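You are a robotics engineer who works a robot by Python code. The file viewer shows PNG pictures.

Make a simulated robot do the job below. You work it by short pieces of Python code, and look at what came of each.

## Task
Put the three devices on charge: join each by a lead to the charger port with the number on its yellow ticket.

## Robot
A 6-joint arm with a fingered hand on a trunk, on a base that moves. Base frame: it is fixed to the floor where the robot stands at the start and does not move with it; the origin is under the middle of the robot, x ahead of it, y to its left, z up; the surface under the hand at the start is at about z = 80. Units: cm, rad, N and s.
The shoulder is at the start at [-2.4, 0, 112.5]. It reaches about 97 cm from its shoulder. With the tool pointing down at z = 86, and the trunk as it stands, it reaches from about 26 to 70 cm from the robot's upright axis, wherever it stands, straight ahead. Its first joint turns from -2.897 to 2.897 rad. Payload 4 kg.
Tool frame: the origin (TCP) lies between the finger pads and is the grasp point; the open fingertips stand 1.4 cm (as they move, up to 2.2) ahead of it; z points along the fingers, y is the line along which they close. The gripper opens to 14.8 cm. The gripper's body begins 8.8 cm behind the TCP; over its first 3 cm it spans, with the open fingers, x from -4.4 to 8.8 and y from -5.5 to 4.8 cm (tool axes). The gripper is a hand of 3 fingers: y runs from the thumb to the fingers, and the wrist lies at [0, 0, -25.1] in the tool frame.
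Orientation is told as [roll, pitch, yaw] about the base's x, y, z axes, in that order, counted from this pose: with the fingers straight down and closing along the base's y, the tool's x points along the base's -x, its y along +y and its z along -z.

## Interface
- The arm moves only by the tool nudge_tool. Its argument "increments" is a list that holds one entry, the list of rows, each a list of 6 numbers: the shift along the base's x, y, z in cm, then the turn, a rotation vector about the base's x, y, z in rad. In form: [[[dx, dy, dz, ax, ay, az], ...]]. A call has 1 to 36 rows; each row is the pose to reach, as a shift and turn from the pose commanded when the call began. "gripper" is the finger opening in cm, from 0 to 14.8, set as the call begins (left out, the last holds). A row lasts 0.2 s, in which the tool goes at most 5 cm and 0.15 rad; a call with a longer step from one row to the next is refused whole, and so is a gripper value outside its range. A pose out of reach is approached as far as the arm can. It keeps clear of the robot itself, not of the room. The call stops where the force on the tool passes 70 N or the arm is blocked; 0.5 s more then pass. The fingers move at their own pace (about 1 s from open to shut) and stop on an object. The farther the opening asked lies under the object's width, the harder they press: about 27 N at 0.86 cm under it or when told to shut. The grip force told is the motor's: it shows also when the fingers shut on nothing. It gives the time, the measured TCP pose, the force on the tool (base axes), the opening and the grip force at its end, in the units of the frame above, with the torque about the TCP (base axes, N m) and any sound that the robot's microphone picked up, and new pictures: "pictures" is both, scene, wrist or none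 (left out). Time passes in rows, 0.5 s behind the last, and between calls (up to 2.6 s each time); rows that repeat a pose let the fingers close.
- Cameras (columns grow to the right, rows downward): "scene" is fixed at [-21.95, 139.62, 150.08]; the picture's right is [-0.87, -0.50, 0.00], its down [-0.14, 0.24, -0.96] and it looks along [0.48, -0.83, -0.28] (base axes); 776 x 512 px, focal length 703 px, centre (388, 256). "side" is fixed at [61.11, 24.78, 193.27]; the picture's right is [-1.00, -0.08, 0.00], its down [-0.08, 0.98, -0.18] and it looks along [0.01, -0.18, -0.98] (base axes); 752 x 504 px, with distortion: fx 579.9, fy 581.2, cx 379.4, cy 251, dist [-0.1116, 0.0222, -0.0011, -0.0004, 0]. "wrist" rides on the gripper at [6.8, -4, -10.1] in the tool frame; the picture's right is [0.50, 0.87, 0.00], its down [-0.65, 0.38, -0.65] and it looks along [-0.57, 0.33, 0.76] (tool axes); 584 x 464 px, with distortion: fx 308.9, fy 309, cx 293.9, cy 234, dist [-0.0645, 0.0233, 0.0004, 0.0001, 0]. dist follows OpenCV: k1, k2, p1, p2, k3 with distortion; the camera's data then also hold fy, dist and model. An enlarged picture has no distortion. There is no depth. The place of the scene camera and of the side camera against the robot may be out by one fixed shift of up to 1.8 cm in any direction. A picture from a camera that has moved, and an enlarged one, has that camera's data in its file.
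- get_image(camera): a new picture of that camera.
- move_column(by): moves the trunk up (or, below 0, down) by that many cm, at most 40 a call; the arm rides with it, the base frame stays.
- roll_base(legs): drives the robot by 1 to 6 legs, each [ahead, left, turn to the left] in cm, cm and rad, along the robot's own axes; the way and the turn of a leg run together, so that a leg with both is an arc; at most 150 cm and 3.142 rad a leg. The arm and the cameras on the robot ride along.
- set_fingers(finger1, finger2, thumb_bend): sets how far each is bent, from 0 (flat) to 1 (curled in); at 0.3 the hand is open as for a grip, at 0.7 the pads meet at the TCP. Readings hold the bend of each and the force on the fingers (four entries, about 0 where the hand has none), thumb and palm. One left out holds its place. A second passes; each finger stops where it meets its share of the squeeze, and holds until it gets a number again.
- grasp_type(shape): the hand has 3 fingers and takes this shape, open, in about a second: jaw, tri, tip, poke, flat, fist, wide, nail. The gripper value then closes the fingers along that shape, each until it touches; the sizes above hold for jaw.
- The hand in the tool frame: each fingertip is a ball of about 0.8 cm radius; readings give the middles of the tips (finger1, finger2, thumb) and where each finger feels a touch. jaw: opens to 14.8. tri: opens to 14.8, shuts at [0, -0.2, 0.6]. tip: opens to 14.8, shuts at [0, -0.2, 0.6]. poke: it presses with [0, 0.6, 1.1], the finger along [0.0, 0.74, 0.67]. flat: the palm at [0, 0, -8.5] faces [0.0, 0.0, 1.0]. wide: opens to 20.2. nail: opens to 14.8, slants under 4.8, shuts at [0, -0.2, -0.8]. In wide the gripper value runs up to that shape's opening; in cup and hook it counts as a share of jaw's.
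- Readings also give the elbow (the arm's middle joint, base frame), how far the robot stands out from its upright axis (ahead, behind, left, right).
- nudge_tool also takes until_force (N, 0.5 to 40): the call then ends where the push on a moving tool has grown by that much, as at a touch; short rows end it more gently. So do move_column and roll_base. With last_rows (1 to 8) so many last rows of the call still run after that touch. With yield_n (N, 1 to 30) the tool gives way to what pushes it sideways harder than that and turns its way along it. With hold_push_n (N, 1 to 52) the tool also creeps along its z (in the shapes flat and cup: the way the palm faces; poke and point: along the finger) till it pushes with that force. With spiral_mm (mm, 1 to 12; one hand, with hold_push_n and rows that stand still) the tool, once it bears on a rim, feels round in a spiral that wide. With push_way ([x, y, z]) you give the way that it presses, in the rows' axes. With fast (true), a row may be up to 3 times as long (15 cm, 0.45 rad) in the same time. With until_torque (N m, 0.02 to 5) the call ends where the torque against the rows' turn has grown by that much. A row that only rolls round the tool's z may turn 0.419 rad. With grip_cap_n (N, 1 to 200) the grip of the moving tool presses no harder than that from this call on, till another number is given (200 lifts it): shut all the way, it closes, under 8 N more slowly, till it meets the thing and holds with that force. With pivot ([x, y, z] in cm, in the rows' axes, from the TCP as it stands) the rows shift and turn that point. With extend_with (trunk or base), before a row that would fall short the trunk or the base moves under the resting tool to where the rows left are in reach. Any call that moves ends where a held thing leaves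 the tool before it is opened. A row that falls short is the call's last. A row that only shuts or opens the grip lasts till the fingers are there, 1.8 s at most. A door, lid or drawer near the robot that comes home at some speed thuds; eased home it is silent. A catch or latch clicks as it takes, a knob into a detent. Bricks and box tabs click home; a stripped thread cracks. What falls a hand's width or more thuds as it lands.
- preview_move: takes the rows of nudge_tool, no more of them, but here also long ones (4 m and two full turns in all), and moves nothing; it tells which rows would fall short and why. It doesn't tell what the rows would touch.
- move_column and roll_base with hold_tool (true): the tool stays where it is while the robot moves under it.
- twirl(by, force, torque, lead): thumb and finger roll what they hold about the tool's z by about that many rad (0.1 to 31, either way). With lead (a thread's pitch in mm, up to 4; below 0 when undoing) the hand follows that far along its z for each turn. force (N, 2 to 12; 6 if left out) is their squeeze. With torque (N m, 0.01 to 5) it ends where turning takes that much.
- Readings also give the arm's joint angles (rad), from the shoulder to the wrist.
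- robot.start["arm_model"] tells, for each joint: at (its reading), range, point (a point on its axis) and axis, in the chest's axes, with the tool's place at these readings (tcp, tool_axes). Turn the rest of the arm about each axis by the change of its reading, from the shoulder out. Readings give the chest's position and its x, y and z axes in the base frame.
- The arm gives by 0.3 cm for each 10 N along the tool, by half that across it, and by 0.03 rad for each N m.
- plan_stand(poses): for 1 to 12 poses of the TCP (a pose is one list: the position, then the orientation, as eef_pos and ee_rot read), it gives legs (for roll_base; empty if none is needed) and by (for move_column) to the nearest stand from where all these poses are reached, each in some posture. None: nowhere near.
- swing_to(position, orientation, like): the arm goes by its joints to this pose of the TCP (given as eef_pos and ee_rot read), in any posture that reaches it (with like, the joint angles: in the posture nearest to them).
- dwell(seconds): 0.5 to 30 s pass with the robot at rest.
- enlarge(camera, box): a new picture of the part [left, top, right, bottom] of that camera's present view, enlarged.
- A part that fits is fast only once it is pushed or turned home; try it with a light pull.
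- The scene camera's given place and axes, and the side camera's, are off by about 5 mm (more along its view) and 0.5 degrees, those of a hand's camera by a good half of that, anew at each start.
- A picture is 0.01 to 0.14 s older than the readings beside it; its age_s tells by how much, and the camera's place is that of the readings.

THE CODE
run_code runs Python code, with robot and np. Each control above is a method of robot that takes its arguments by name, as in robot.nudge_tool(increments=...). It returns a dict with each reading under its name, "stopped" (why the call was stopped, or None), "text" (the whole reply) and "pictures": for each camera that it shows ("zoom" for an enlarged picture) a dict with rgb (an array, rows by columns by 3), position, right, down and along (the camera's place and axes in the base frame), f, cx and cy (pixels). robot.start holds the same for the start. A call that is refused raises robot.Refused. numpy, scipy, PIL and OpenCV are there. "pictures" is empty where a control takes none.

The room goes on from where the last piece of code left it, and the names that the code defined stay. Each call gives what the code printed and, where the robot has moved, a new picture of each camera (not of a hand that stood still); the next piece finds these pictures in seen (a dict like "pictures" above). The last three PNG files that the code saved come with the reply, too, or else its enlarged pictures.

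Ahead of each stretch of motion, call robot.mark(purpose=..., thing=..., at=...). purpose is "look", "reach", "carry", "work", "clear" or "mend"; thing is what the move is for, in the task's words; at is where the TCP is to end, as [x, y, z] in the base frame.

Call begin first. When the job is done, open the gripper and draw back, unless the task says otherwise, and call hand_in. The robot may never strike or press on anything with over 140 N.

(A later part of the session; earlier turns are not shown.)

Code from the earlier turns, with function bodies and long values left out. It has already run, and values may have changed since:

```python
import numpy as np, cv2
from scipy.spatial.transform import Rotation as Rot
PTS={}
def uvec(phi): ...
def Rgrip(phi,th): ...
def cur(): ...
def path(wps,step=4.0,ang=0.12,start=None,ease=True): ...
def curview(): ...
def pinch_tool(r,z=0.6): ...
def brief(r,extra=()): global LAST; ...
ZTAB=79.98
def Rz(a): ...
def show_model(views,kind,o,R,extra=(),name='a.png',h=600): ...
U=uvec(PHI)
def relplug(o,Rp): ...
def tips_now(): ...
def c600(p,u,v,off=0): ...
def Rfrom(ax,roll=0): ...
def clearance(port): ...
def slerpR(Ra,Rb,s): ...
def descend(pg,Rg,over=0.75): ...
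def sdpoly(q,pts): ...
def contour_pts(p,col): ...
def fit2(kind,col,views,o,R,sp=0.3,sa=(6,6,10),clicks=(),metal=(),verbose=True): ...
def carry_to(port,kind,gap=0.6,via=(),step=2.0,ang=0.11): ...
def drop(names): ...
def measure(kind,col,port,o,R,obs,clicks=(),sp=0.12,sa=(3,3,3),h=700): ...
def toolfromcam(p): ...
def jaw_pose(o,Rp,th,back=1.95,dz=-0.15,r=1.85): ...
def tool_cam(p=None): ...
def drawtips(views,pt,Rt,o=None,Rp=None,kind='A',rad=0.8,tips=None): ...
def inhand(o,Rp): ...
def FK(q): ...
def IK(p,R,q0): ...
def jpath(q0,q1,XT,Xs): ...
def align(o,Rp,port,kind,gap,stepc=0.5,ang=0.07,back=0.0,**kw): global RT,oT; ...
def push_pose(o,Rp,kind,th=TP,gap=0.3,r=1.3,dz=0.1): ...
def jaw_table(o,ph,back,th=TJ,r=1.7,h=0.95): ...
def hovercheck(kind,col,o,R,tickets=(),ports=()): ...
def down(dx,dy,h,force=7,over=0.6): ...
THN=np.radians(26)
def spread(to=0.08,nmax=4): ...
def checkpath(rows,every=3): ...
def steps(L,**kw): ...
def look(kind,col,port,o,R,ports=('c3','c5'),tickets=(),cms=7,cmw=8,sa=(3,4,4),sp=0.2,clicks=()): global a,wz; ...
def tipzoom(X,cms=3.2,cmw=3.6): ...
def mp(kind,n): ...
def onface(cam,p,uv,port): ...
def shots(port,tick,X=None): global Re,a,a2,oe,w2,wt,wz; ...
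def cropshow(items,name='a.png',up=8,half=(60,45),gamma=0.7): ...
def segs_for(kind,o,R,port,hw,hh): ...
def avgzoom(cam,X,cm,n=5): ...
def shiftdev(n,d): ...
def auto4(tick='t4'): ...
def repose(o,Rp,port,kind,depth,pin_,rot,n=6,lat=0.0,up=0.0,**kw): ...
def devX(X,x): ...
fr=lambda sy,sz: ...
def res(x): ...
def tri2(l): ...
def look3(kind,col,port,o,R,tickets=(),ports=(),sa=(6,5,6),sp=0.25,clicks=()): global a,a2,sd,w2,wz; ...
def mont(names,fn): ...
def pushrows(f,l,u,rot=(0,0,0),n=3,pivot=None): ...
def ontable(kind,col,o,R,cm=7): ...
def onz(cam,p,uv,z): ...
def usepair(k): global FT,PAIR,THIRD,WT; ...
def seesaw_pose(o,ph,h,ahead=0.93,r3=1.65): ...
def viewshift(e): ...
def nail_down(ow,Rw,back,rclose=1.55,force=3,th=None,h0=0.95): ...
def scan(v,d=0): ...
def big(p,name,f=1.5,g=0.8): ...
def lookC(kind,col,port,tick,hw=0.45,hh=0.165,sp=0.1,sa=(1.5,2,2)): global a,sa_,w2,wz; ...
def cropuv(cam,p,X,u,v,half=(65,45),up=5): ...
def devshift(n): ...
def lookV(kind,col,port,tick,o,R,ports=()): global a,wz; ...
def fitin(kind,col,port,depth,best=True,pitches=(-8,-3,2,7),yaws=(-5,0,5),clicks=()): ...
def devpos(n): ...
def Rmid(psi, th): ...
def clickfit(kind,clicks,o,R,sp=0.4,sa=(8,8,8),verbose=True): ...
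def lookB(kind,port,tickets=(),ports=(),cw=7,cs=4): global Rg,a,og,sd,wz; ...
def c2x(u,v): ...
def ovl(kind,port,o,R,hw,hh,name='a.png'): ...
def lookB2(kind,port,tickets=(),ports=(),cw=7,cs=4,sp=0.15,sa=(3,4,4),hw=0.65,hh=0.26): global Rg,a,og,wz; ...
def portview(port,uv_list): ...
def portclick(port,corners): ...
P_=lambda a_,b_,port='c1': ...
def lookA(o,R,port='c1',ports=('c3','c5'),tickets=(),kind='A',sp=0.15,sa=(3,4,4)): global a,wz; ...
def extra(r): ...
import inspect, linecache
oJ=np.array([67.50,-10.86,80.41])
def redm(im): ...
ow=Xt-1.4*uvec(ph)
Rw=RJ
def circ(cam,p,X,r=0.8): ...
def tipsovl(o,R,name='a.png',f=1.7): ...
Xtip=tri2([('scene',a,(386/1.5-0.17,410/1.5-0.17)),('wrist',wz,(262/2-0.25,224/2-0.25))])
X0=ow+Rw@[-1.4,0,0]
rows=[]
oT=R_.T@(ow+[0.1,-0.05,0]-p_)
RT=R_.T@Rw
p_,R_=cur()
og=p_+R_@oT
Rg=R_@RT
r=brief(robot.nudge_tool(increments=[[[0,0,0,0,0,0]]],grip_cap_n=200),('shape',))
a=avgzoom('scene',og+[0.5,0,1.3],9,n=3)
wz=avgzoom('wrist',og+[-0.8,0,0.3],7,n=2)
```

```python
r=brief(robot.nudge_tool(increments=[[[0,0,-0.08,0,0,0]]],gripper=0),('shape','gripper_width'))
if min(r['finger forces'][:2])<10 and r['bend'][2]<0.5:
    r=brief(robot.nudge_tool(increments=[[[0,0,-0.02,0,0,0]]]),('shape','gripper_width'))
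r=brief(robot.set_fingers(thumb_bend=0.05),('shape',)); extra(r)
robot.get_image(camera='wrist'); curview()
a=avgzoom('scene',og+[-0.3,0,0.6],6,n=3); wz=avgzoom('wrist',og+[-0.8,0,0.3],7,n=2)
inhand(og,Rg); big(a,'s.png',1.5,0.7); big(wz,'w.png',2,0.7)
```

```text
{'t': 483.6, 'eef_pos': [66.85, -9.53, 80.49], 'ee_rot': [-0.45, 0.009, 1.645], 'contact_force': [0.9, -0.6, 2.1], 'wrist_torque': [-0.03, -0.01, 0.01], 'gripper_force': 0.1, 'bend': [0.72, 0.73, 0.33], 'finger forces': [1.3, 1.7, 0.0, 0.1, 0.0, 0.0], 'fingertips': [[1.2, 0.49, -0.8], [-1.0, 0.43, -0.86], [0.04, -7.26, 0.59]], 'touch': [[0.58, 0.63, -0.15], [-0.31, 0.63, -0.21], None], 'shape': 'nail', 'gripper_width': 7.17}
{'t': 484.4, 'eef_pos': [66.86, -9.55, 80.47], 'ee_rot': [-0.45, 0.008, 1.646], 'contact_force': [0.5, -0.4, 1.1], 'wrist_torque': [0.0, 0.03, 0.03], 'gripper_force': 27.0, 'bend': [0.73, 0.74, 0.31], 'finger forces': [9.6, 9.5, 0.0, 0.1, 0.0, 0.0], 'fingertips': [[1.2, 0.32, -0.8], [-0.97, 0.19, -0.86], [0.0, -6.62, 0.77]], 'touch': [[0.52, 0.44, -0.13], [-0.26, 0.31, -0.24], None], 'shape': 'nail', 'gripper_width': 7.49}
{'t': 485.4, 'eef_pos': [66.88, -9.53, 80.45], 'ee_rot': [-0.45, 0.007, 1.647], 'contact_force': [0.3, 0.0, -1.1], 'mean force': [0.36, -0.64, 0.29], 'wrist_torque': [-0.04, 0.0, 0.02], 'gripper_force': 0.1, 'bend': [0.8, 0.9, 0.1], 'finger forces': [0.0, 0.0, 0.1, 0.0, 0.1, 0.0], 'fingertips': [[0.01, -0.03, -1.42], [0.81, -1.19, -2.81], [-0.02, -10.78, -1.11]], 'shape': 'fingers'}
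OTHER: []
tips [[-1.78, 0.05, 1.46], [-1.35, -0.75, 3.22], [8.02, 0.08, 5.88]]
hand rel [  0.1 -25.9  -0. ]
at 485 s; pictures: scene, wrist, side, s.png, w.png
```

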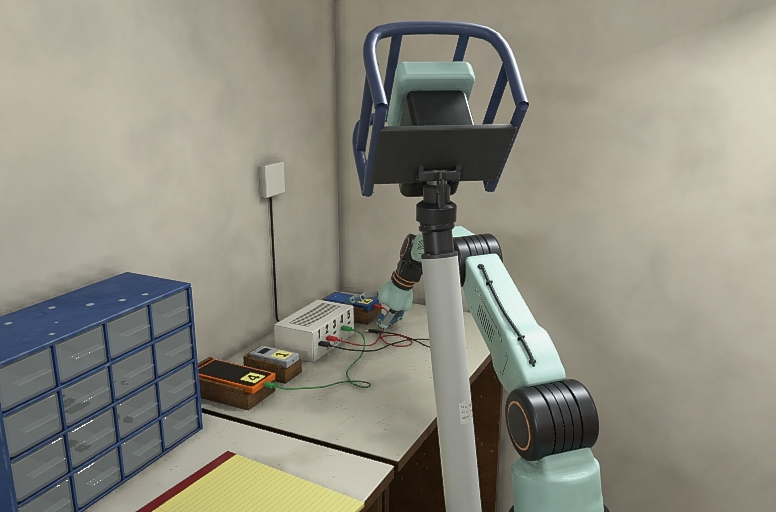

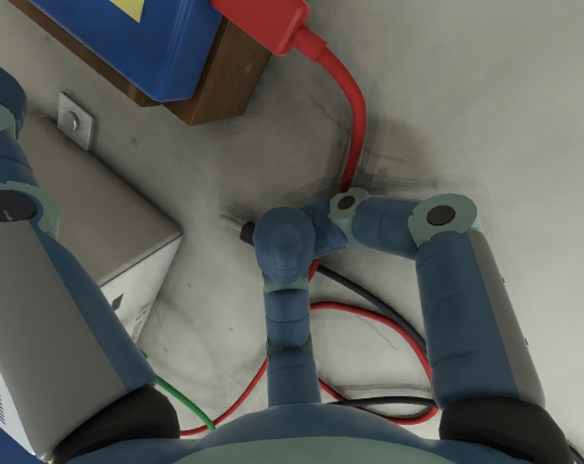

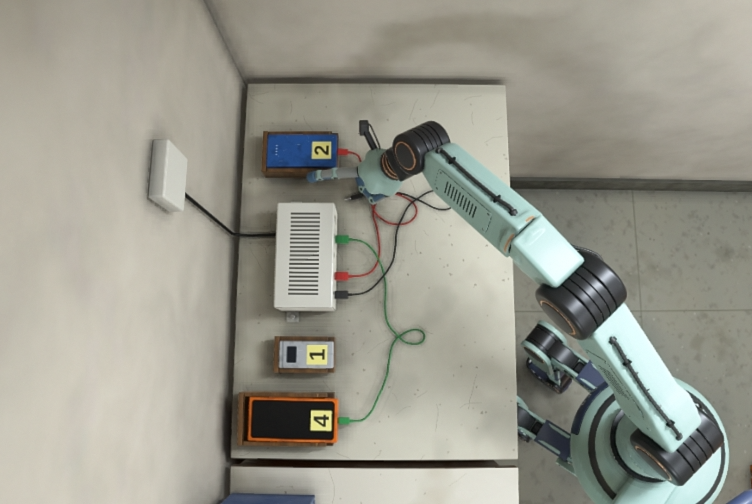

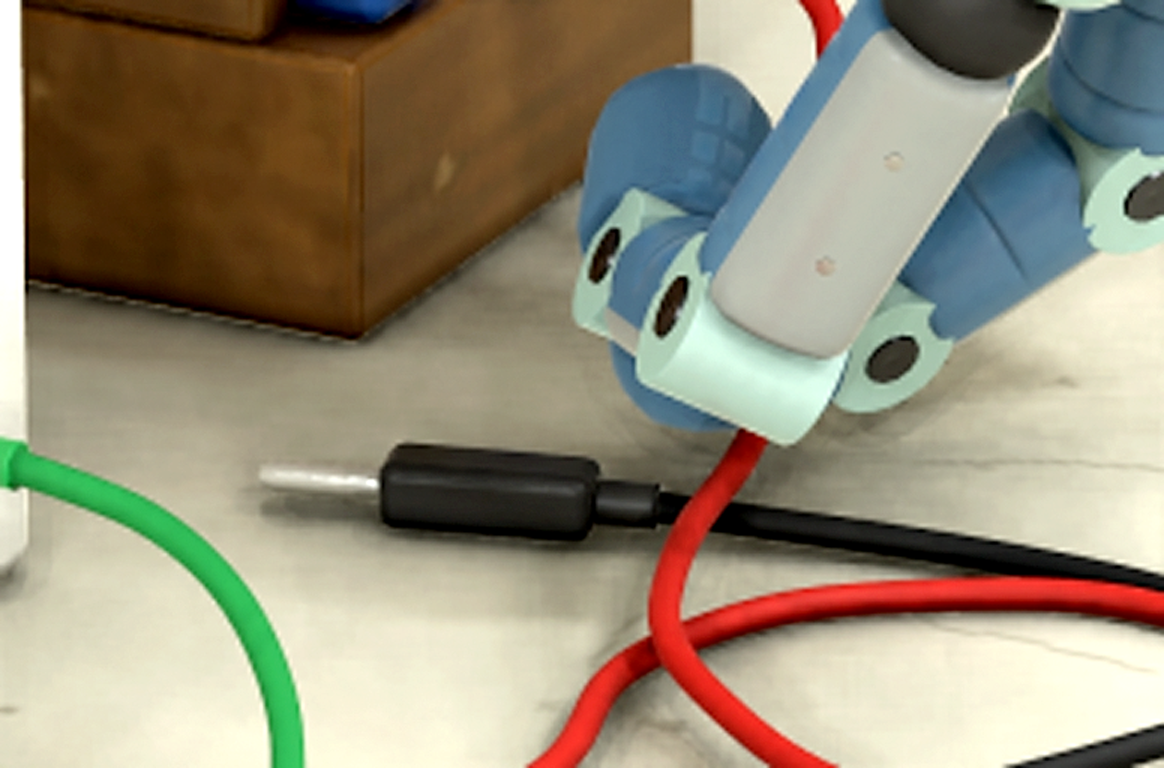

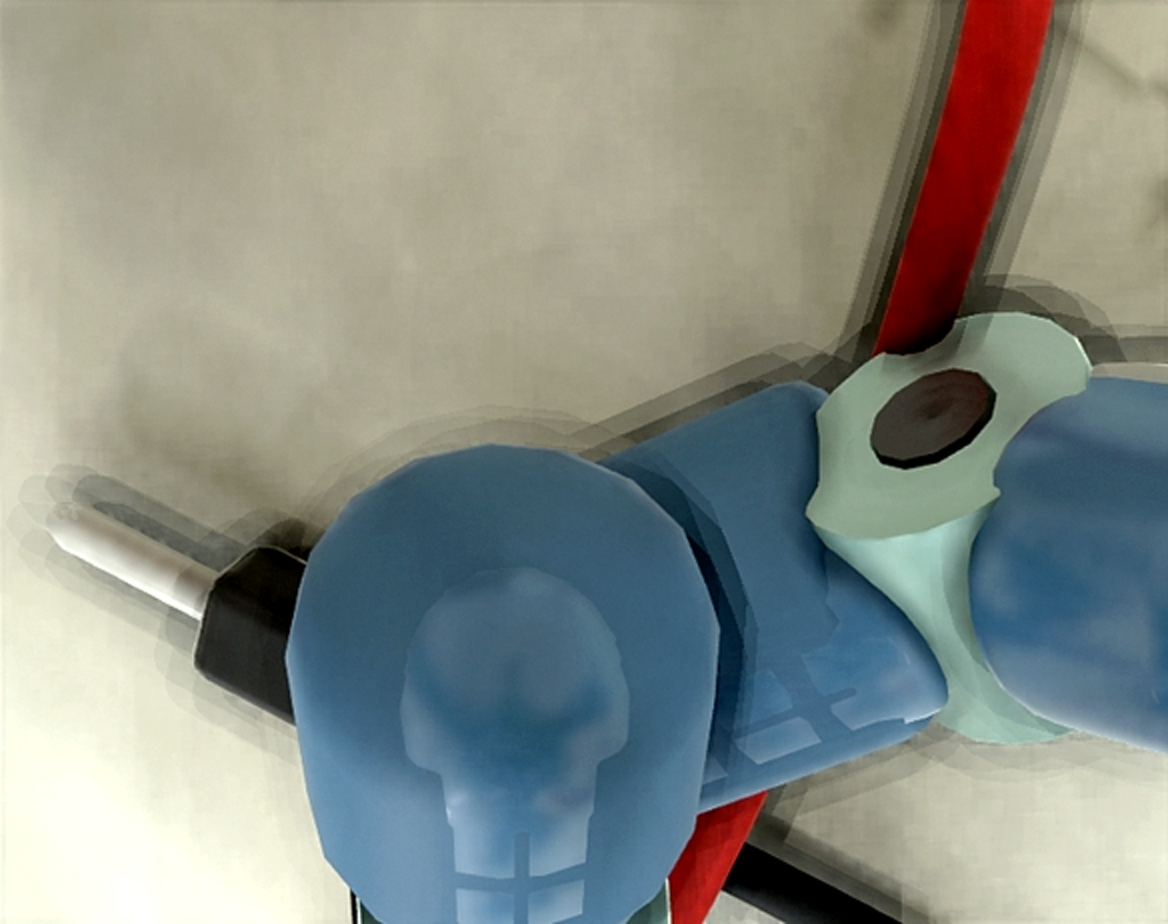

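```python
a=avgzoom('scene',np.array([68,-7.2,80.4]),6,n=4); s_=avgzoom('side',np.array([67.5,-7.5,80.4]),8,n=3)
big(a,'s.png',1.5,0.7); big(s_,'b.png',1.5,0.7)
import re
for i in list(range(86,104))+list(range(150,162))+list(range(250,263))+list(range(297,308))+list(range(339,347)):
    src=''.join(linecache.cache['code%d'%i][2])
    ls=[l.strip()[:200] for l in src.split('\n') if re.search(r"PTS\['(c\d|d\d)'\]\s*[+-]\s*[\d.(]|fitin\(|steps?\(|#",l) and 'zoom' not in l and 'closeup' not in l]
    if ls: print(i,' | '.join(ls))
```

```text
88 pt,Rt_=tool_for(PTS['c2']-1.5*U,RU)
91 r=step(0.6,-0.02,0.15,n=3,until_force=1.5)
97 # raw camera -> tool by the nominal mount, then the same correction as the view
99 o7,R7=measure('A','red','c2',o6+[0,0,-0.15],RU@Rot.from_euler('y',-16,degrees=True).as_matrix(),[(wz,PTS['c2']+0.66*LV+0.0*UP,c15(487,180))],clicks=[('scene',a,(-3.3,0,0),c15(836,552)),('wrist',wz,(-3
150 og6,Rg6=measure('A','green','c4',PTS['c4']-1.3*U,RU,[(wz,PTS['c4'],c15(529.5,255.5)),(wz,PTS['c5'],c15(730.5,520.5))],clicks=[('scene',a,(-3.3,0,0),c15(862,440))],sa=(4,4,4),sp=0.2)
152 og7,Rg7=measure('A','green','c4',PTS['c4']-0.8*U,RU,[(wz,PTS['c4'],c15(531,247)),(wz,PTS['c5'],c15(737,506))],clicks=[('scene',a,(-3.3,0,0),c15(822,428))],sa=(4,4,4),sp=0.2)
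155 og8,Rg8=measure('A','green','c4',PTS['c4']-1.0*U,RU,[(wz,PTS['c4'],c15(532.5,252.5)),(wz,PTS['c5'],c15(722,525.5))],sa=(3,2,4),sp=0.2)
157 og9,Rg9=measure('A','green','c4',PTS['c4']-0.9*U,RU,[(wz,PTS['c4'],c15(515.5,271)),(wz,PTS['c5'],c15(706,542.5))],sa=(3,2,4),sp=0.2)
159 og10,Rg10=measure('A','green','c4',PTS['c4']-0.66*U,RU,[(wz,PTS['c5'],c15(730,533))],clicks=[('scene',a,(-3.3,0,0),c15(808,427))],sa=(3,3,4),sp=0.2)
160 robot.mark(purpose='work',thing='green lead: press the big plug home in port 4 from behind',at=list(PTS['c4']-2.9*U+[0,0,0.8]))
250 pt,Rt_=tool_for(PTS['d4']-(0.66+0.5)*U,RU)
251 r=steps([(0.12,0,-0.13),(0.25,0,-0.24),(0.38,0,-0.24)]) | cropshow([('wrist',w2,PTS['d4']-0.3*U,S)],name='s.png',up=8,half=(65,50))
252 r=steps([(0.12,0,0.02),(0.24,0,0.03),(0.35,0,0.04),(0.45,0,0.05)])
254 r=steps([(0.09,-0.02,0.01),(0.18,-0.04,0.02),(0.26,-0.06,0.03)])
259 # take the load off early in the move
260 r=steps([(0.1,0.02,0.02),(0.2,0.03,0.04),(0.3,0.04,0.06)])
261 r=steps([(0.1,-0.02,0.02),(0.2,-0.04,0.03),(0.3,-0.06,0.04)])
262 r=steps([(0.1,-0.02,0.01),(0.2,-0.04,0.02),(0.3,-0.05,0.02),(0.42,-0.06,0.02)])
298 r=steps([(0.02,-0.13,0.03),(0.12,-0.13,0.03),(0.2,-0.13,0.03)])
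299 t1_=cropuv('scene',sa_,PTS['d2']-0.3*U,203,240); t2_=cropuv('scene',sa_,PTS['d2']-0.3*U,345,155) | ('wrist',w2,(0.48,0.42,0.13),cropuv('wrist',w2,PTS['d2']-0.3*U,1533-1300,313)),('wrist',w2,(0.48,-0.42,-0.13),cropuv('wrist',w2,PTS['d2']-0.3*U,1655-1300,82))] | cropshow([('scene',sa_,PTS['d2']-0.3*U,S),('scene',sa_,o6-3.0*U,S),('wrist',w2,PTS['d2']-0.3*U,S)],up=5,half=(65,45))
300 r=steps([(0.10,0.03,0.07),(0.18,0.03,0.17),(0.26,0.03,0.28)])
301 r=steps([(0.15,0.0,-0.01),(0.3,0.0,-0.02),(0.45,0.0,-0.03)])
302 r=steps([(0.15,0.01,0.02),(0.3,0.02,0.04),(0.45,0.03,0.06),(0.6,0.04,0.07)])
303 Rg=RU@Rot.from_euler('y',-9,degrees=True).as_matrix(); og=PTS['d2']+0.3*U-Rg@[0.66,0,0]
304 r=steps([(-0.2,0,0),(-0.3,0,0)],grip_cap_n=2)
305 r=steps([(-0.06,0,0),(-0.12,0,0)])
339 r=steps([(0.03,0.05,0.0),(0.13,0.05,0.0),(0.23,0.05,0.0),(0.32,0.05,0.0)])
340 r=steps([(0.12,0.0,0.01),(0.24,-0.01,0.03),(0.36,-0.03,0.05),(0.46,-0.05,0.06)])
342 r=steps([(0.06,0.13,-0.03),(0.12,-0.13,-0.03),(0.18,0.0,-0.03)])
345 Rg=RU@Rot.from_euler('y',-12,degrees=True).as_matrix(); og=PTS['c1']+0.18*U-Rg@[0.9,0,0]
at 485 s; pictures: s.png, b.png
```

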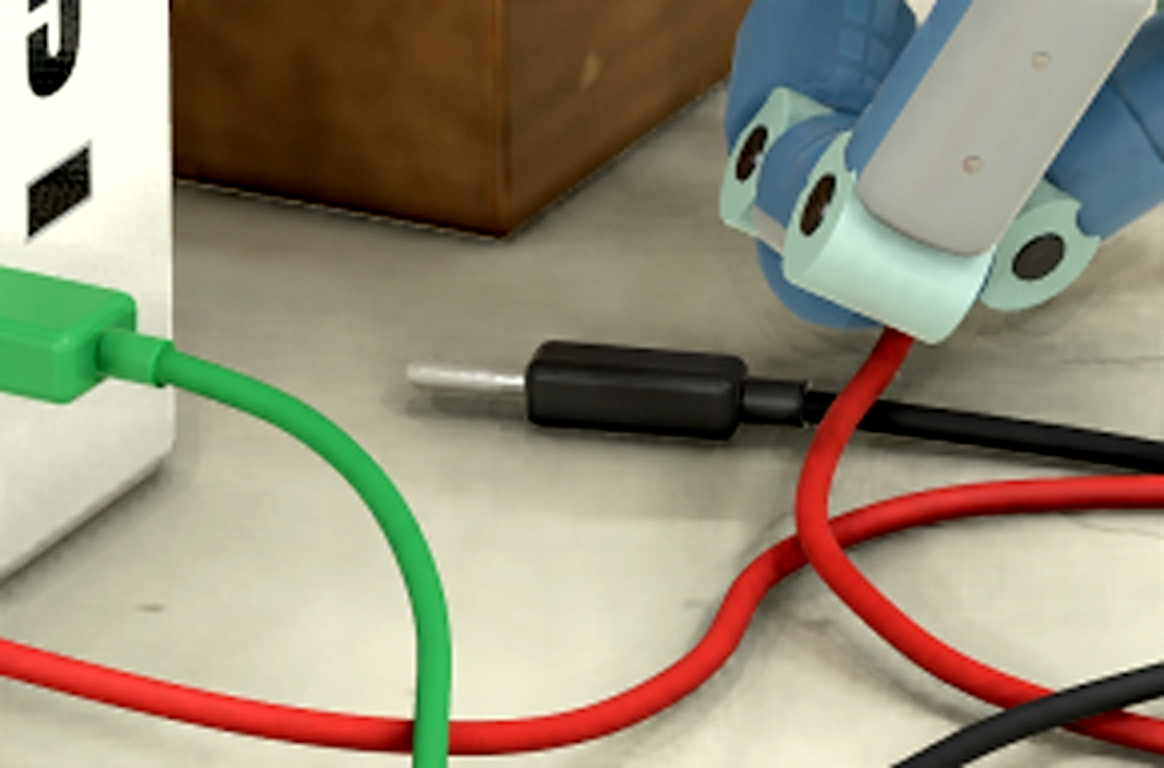

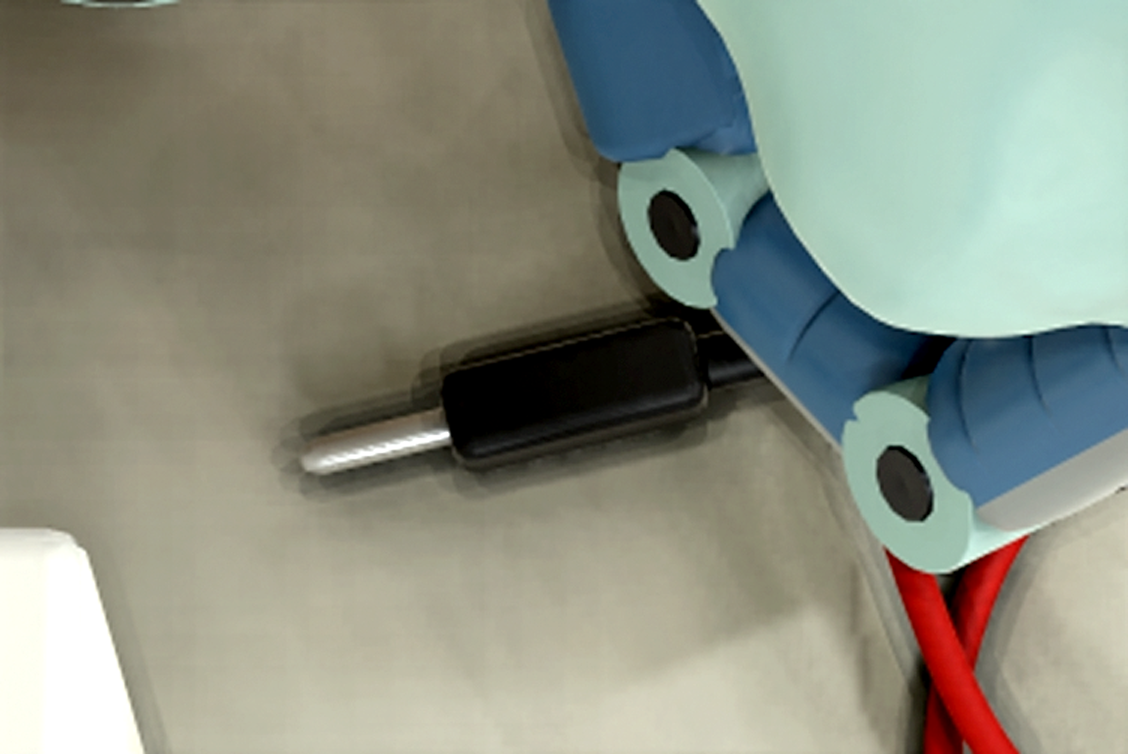

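```python
Xt=tri2([('scene',a,(407/1.5-0.17,373/1.5-0.17)),('side',s_,(303/1.5-0.17,463/1.5-0.17))]); print('tip',Xt)
oJ2,RJ2=fit2('J','black',[('scene',a),('side',s_)],Xt*[1,1,0]+[0,0,80.41]-1.4*uvec(np.radians(18.5)),Rz(np.radians(18.5)),sp=np.array([0.1,0.1,0.01]),sa=(0.3,0.3,3),clicks=[('scene',a,(1.4,0,0),np.array([407/1.5-0.17,373/1.5-0.17])),('side',s_,(1.4,0,0),np.array([303/1.5-0.17,463/1.5-0.17]))])
show_model([('scene',a),('side',s_)],'J',oJ2,RJ2,h=640)
print('charger corner top',onz('side',s_,(75/1.5,535/1.5),87.85))
```

```text
tip [69.837 -6.508 80.376]
plug o [68.517 -6.955 80.38 ] rpy [-0.   0.1 18.3] sd [0.01 0.01 0.01] [0.3 0.3 0.4] n,rms [(145, 0.034), (99, 0.035)] clk [-0.01 -0.01 -0.01 -0.01]
charger corner top [71.123 -3.7   87.85 ]
at 485 s; pictures: a.png
```

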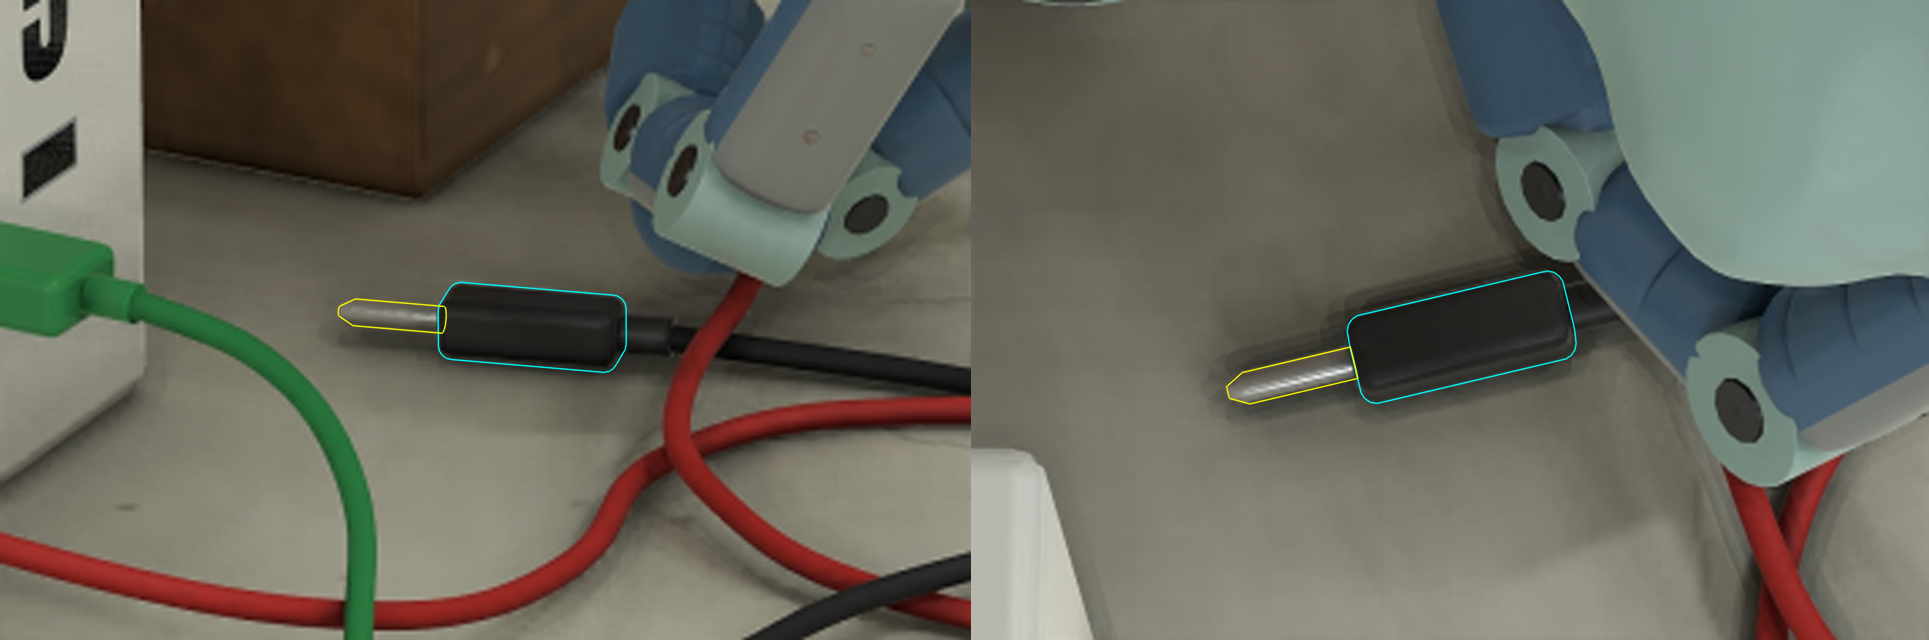

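```python
oJ2[2]=80.39; ph=np.radians(18.3); RJ2=Rz(ph); Rg=Rgrip(ph,THN)
t=oJ2+[-0.05,0.15,0]-2.0*uvec(ph); t[2]=ZTAB+0.9
pg=t-Rg@pinch_tool(1.8,-0.8)
phov=pg+[0.1,0.0,2.7]
p_,R_=cur()
robot.mark(purpose="mend",thing="black lead's round plug",at=[float(v) for v in pg])
rows=path([(p_+[0.1,0,2.0],R_),(p_+[0.3,0.5,3.2],slerpR(R_,Rg,0.1)),(phov+[-0.2,-0.4,0.5],slerpR(R_,Rg,0.8)),(phov,Rg)],step=0.6,ang=0.035,start=(p_,R_)); print(len(rows),phov)
if checkpath(rows):
    r=brief(robot.nudge_tool(increments=[rows],gripper=2.0),('shape','joint angles','gripper_width')); extra(r)
    robot.get_image(camera='wrist'); curview()
    wz=avgzoom('wrist',oJ2+[-0.3,0,0],7,n=2); a=avgzoom('scene',oJ2+[-1.0,0,1.0],8,n=3)
    show_model([('scene',a),('wrist',wz)],'J',oJ2,RJ2,h=640); big(wz,'w.png',2,0.7); inhand(oJ2,RJ2)
```

```text
14 [67.77  -7.069 83.255]
wrist [[0.44, 0.98, 2.12], [0.43, 1.01, 2.14], [0.43, 1.05, 2.12], [0.45, 1.11, 2.03], [0.47, 1.16, 1.95]] min|q5| 0.9765675796999755 max dq 0.03147611416752749
every row is in reach
fingertips at the last pose, as now bent (base frame): [[67.1, -7.3, 84.6], [67.8, -8.0, 86.4], [76.5, -4.3, 89.0]]
{'t': 488.7, 'eef_pos': [67.76, -7.01, 83.25], 'ee_rot': [-0.449, -0.003, 1.89], 'contact_force': [-0.2, -0.1, -0.3], 'wrist_torque': [0.0, 0.02, 0.04], 'gripper_force': 15.4, 'bend': [0.71, 0.7, 0.32], 'finger forces': [0.1, 0.1, 0.1, 0.0, 0.1, 0.0], 'fingertips': [[1.5, 0.95, -0.9], [-1.55, 0.85, -0.73], [-0.03, -6.6, 0.63]], 'shape': 'nail', 'joint angles': [0.171, 0.775, 0.0, 0.78, 0.468, 1.173, 1.941], 'gripper_width': 8.09}
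OTHER: []
tips [[-2.07, -1.39, 3.22], [-1.91, 1.66, 3.12], [5.39, 0.13, 5.12]]
hand rel [  0.2 -25.7  -0.1]
at 490 s; pictures: scene, wrist, side, a.png, w.png
```

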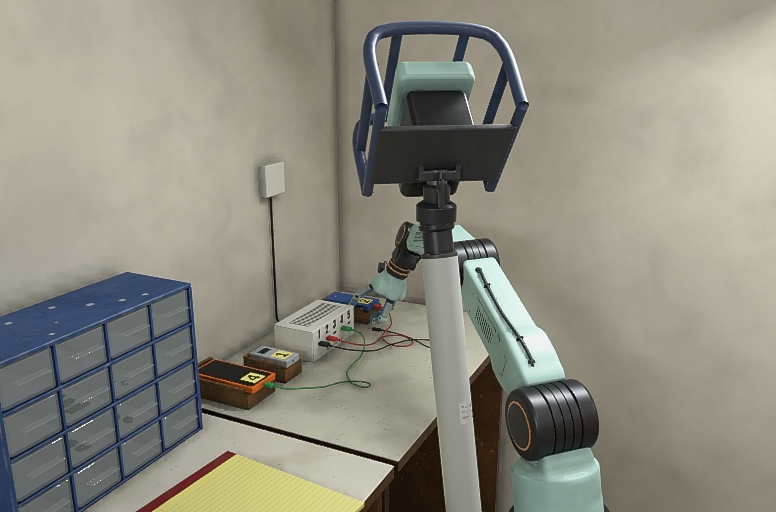

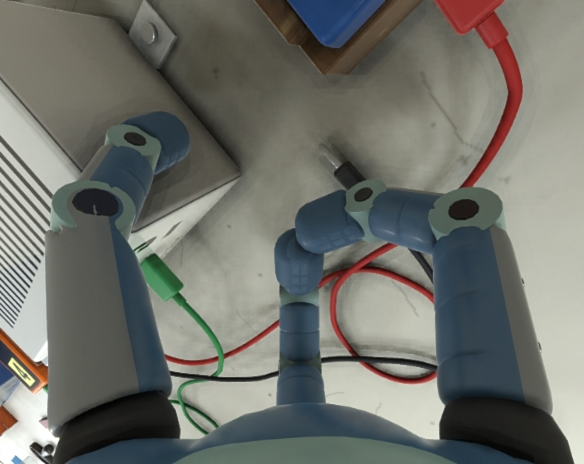

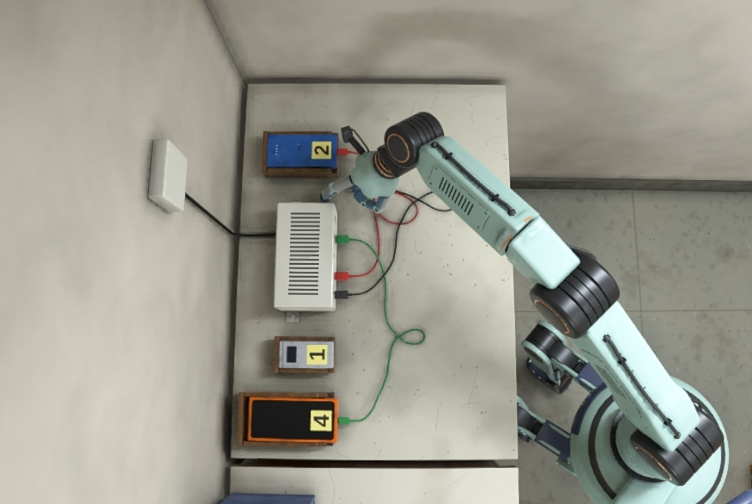

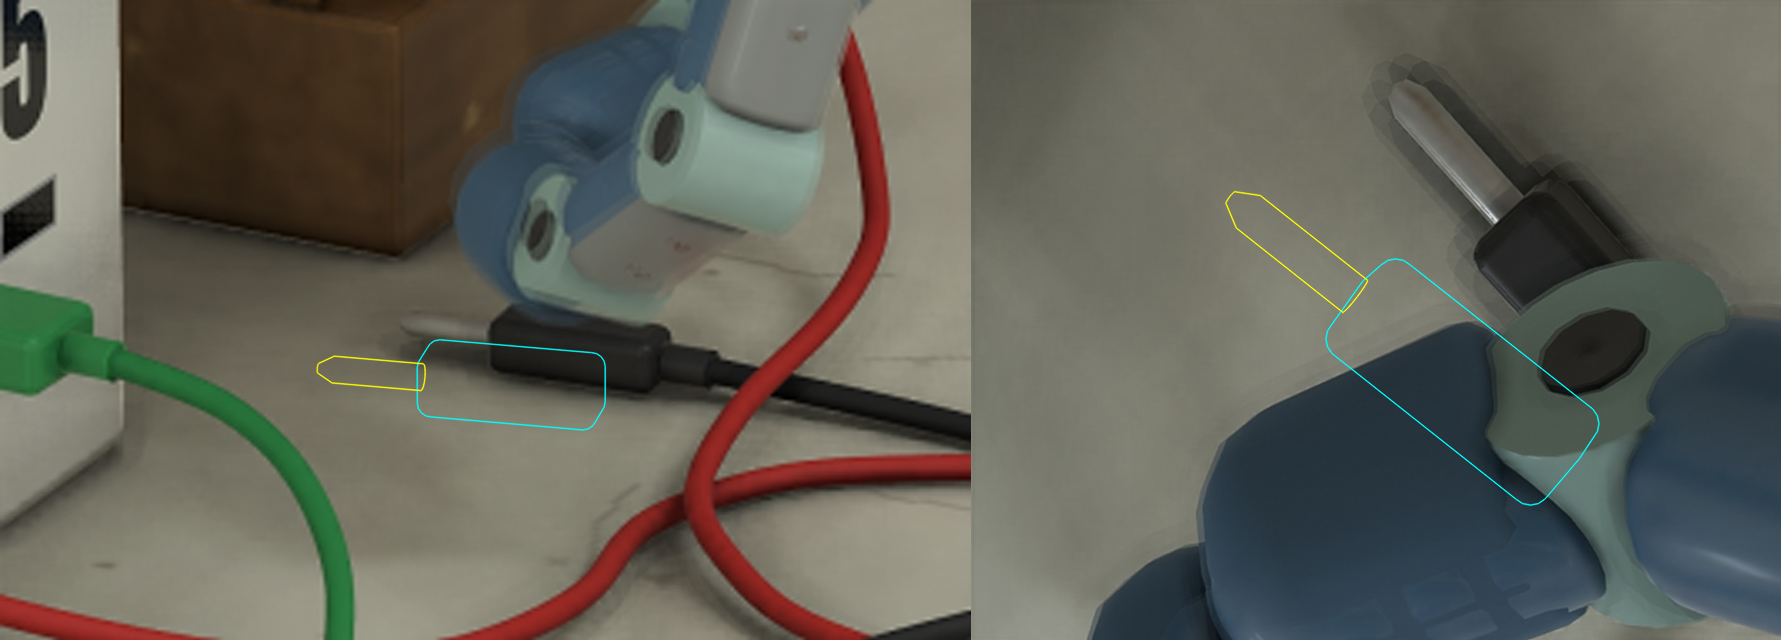

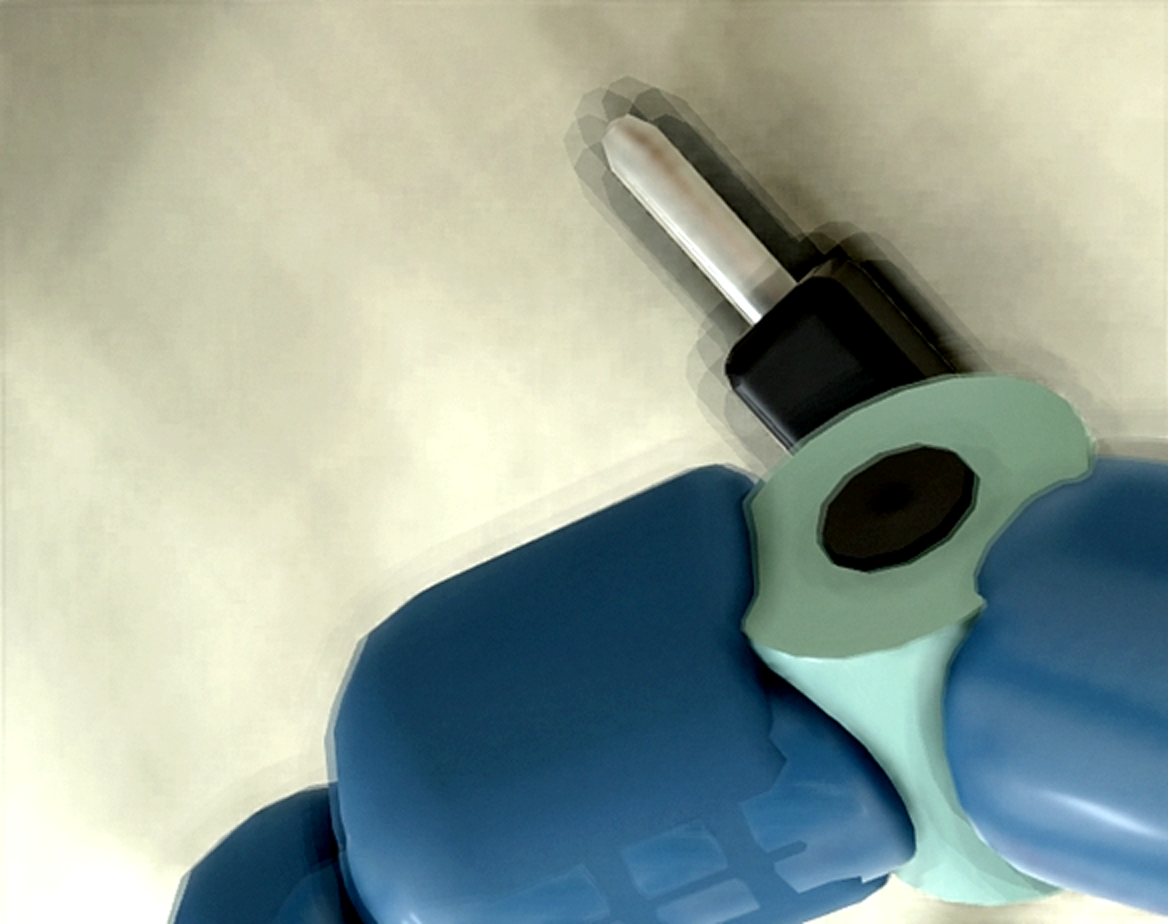

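```python
g=robot.get_image(camera='wrist'); print({k:v for k,v in g.items() if k!='pictures'})
a=avgzoom('scene',np.array([68,-8.8,80.6]),6,n=4); wz=avgzoom('wrist',np.array([68.3,-8.8,80.4]),7,n=2)
big(a,'s.png',1.5,0.7); big(wz,'w.png',2,0.7)
big(g['pictures']['wrist'],'a.png',2,0.7)
```

```text
{'stopped': None, 'text': 'taken', 'taken': ''}
at 494 s; pictures: s.png, w.png, a.png
```

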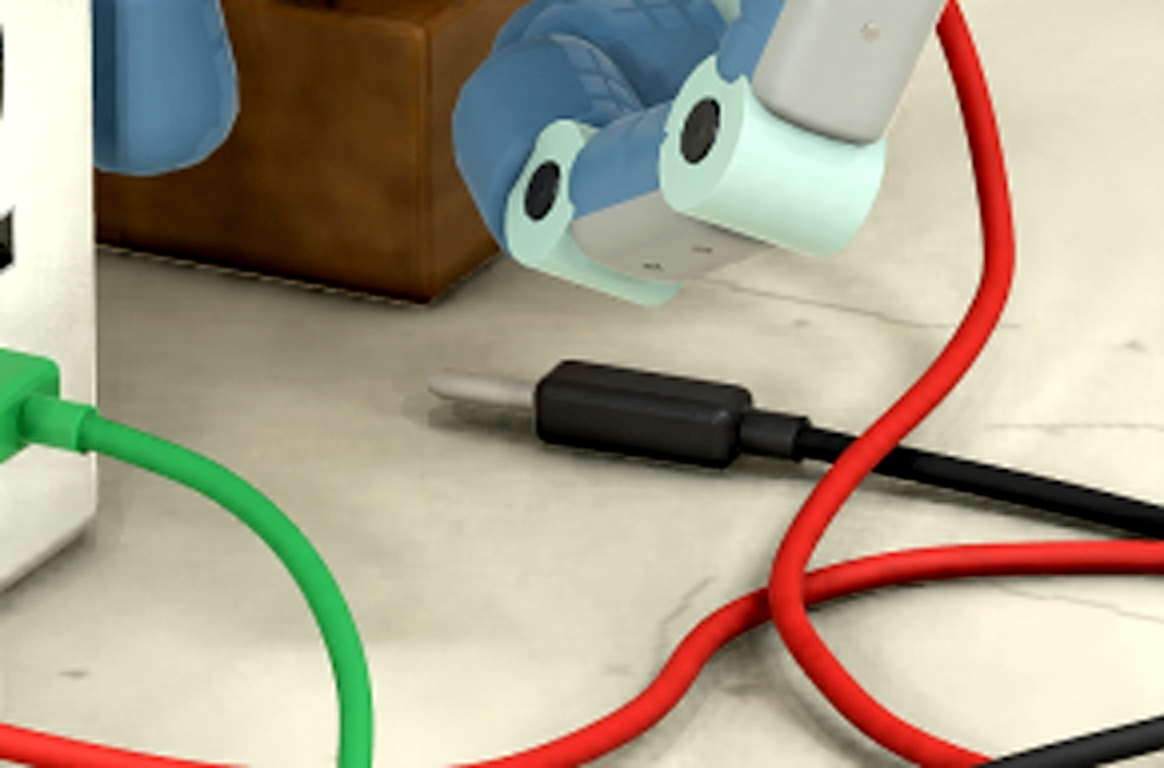

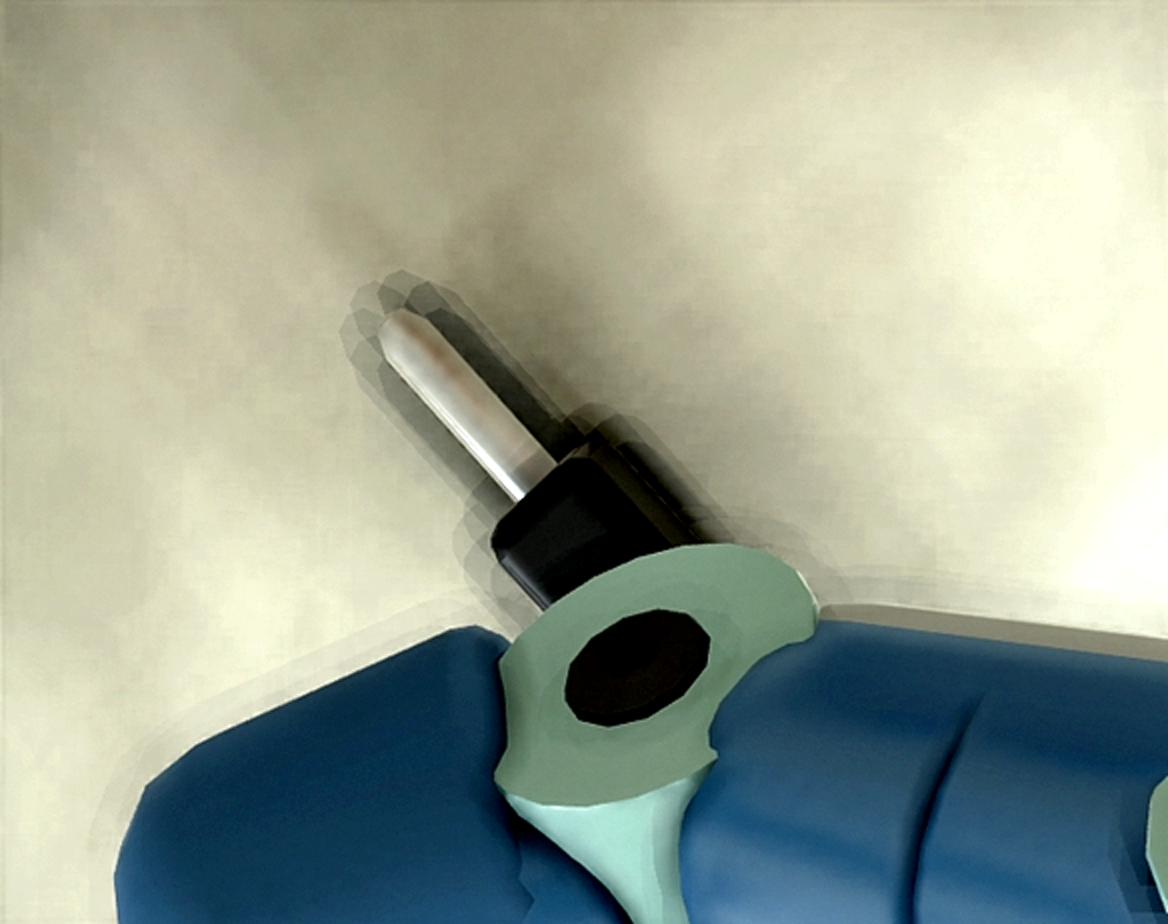

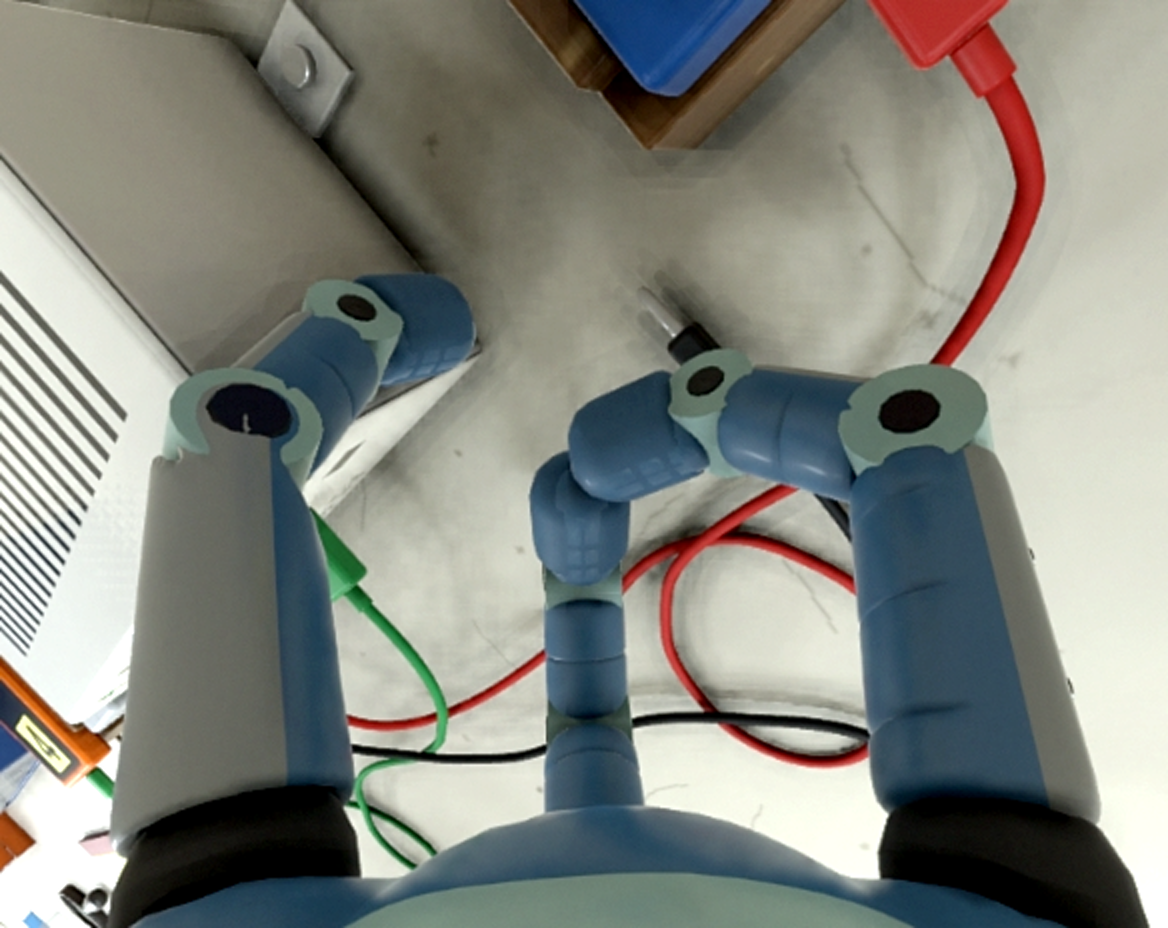

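```python
uvs=np.array([428/1.5-0.17,383/1.5-0.17]); uvw=np.array([391/2-0.25,319/2-0.25])
Xs=onz('scene',a,uvs,80.39); Xw=onz('wrist',wz,uvw,80.39); Xm=onz('wrist',wz,(535/2-0.25,476/2-0.25),80.39)
print(Xs,Xw,np.degrees(np.arctan2(*(Xw-Xm)[[1,0]])),tri2([('scene',a,uvs),('wrist',wz,uvw)]))
ph=np.arctan2(*(Xw-Xm)[[1,0]])
oJ3,RJ3=fit2('J','black',[('scene',a),('wrist',wz)],Xw-1.4*uvec(ph),Rz(ph),sp=np.array([0.1,0.1,0.03]),sa=(0.3,0.3,2),clicks=[('scene',a,(1.4,0,0),uvs),('wrist',wz,(1.4,0,0),uvw)])
show_model([('scene',a),('wrist',wz)],'J',oJ3,RJ3,h=640)
r=brief(robot.set_fingers(finger1=0.63,finger2=0.63,thumb_bend=0.63),('shape','gripper_width')); extra(r)
```

```text
[69.754 -8.407 80.39 ] [69.716 -8.35  80.39 ] 8.675897918813595 [69.718 -8.357 80.414]
plug o [68.355 -8.595 80.38 ] rpy [ 0.  -0.2  9.4] sd [0.01 0.01 0.01] [0.3 0.2 0.5] n,rms [(140, 0.017), (59, 0.032)] clk [-0.01  0.02  0.   -0.03]
{'t': 497.0, 'eef_pos': [67.77, -7.02, 83.26], 'ee_rot': [-0.449, -0.003, 1.889], 'contact_force': [0.1, -0.6, 0.3], 'mean force': [-0.24, 0.34, 0.23], 'wrist_torque': [0.0, -0.03, -0.03], 'gripper_force': 0.0, 'bend': [0.66, 0.66, 0.63], 'finger forces': [0.1, 0.1, 0.0, 0.1, 0.0, 0.1], 'fingertips': [[1.56, 0.8, 0.29], [-1.55, 0.8, 0.31], [-0.06, -1.4, -0.01]], 'shape': 'fingers', 'gripper_width': 1.24}
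OTHER: []
at 497 s; pictures: scene, wrist, side, a.png
```

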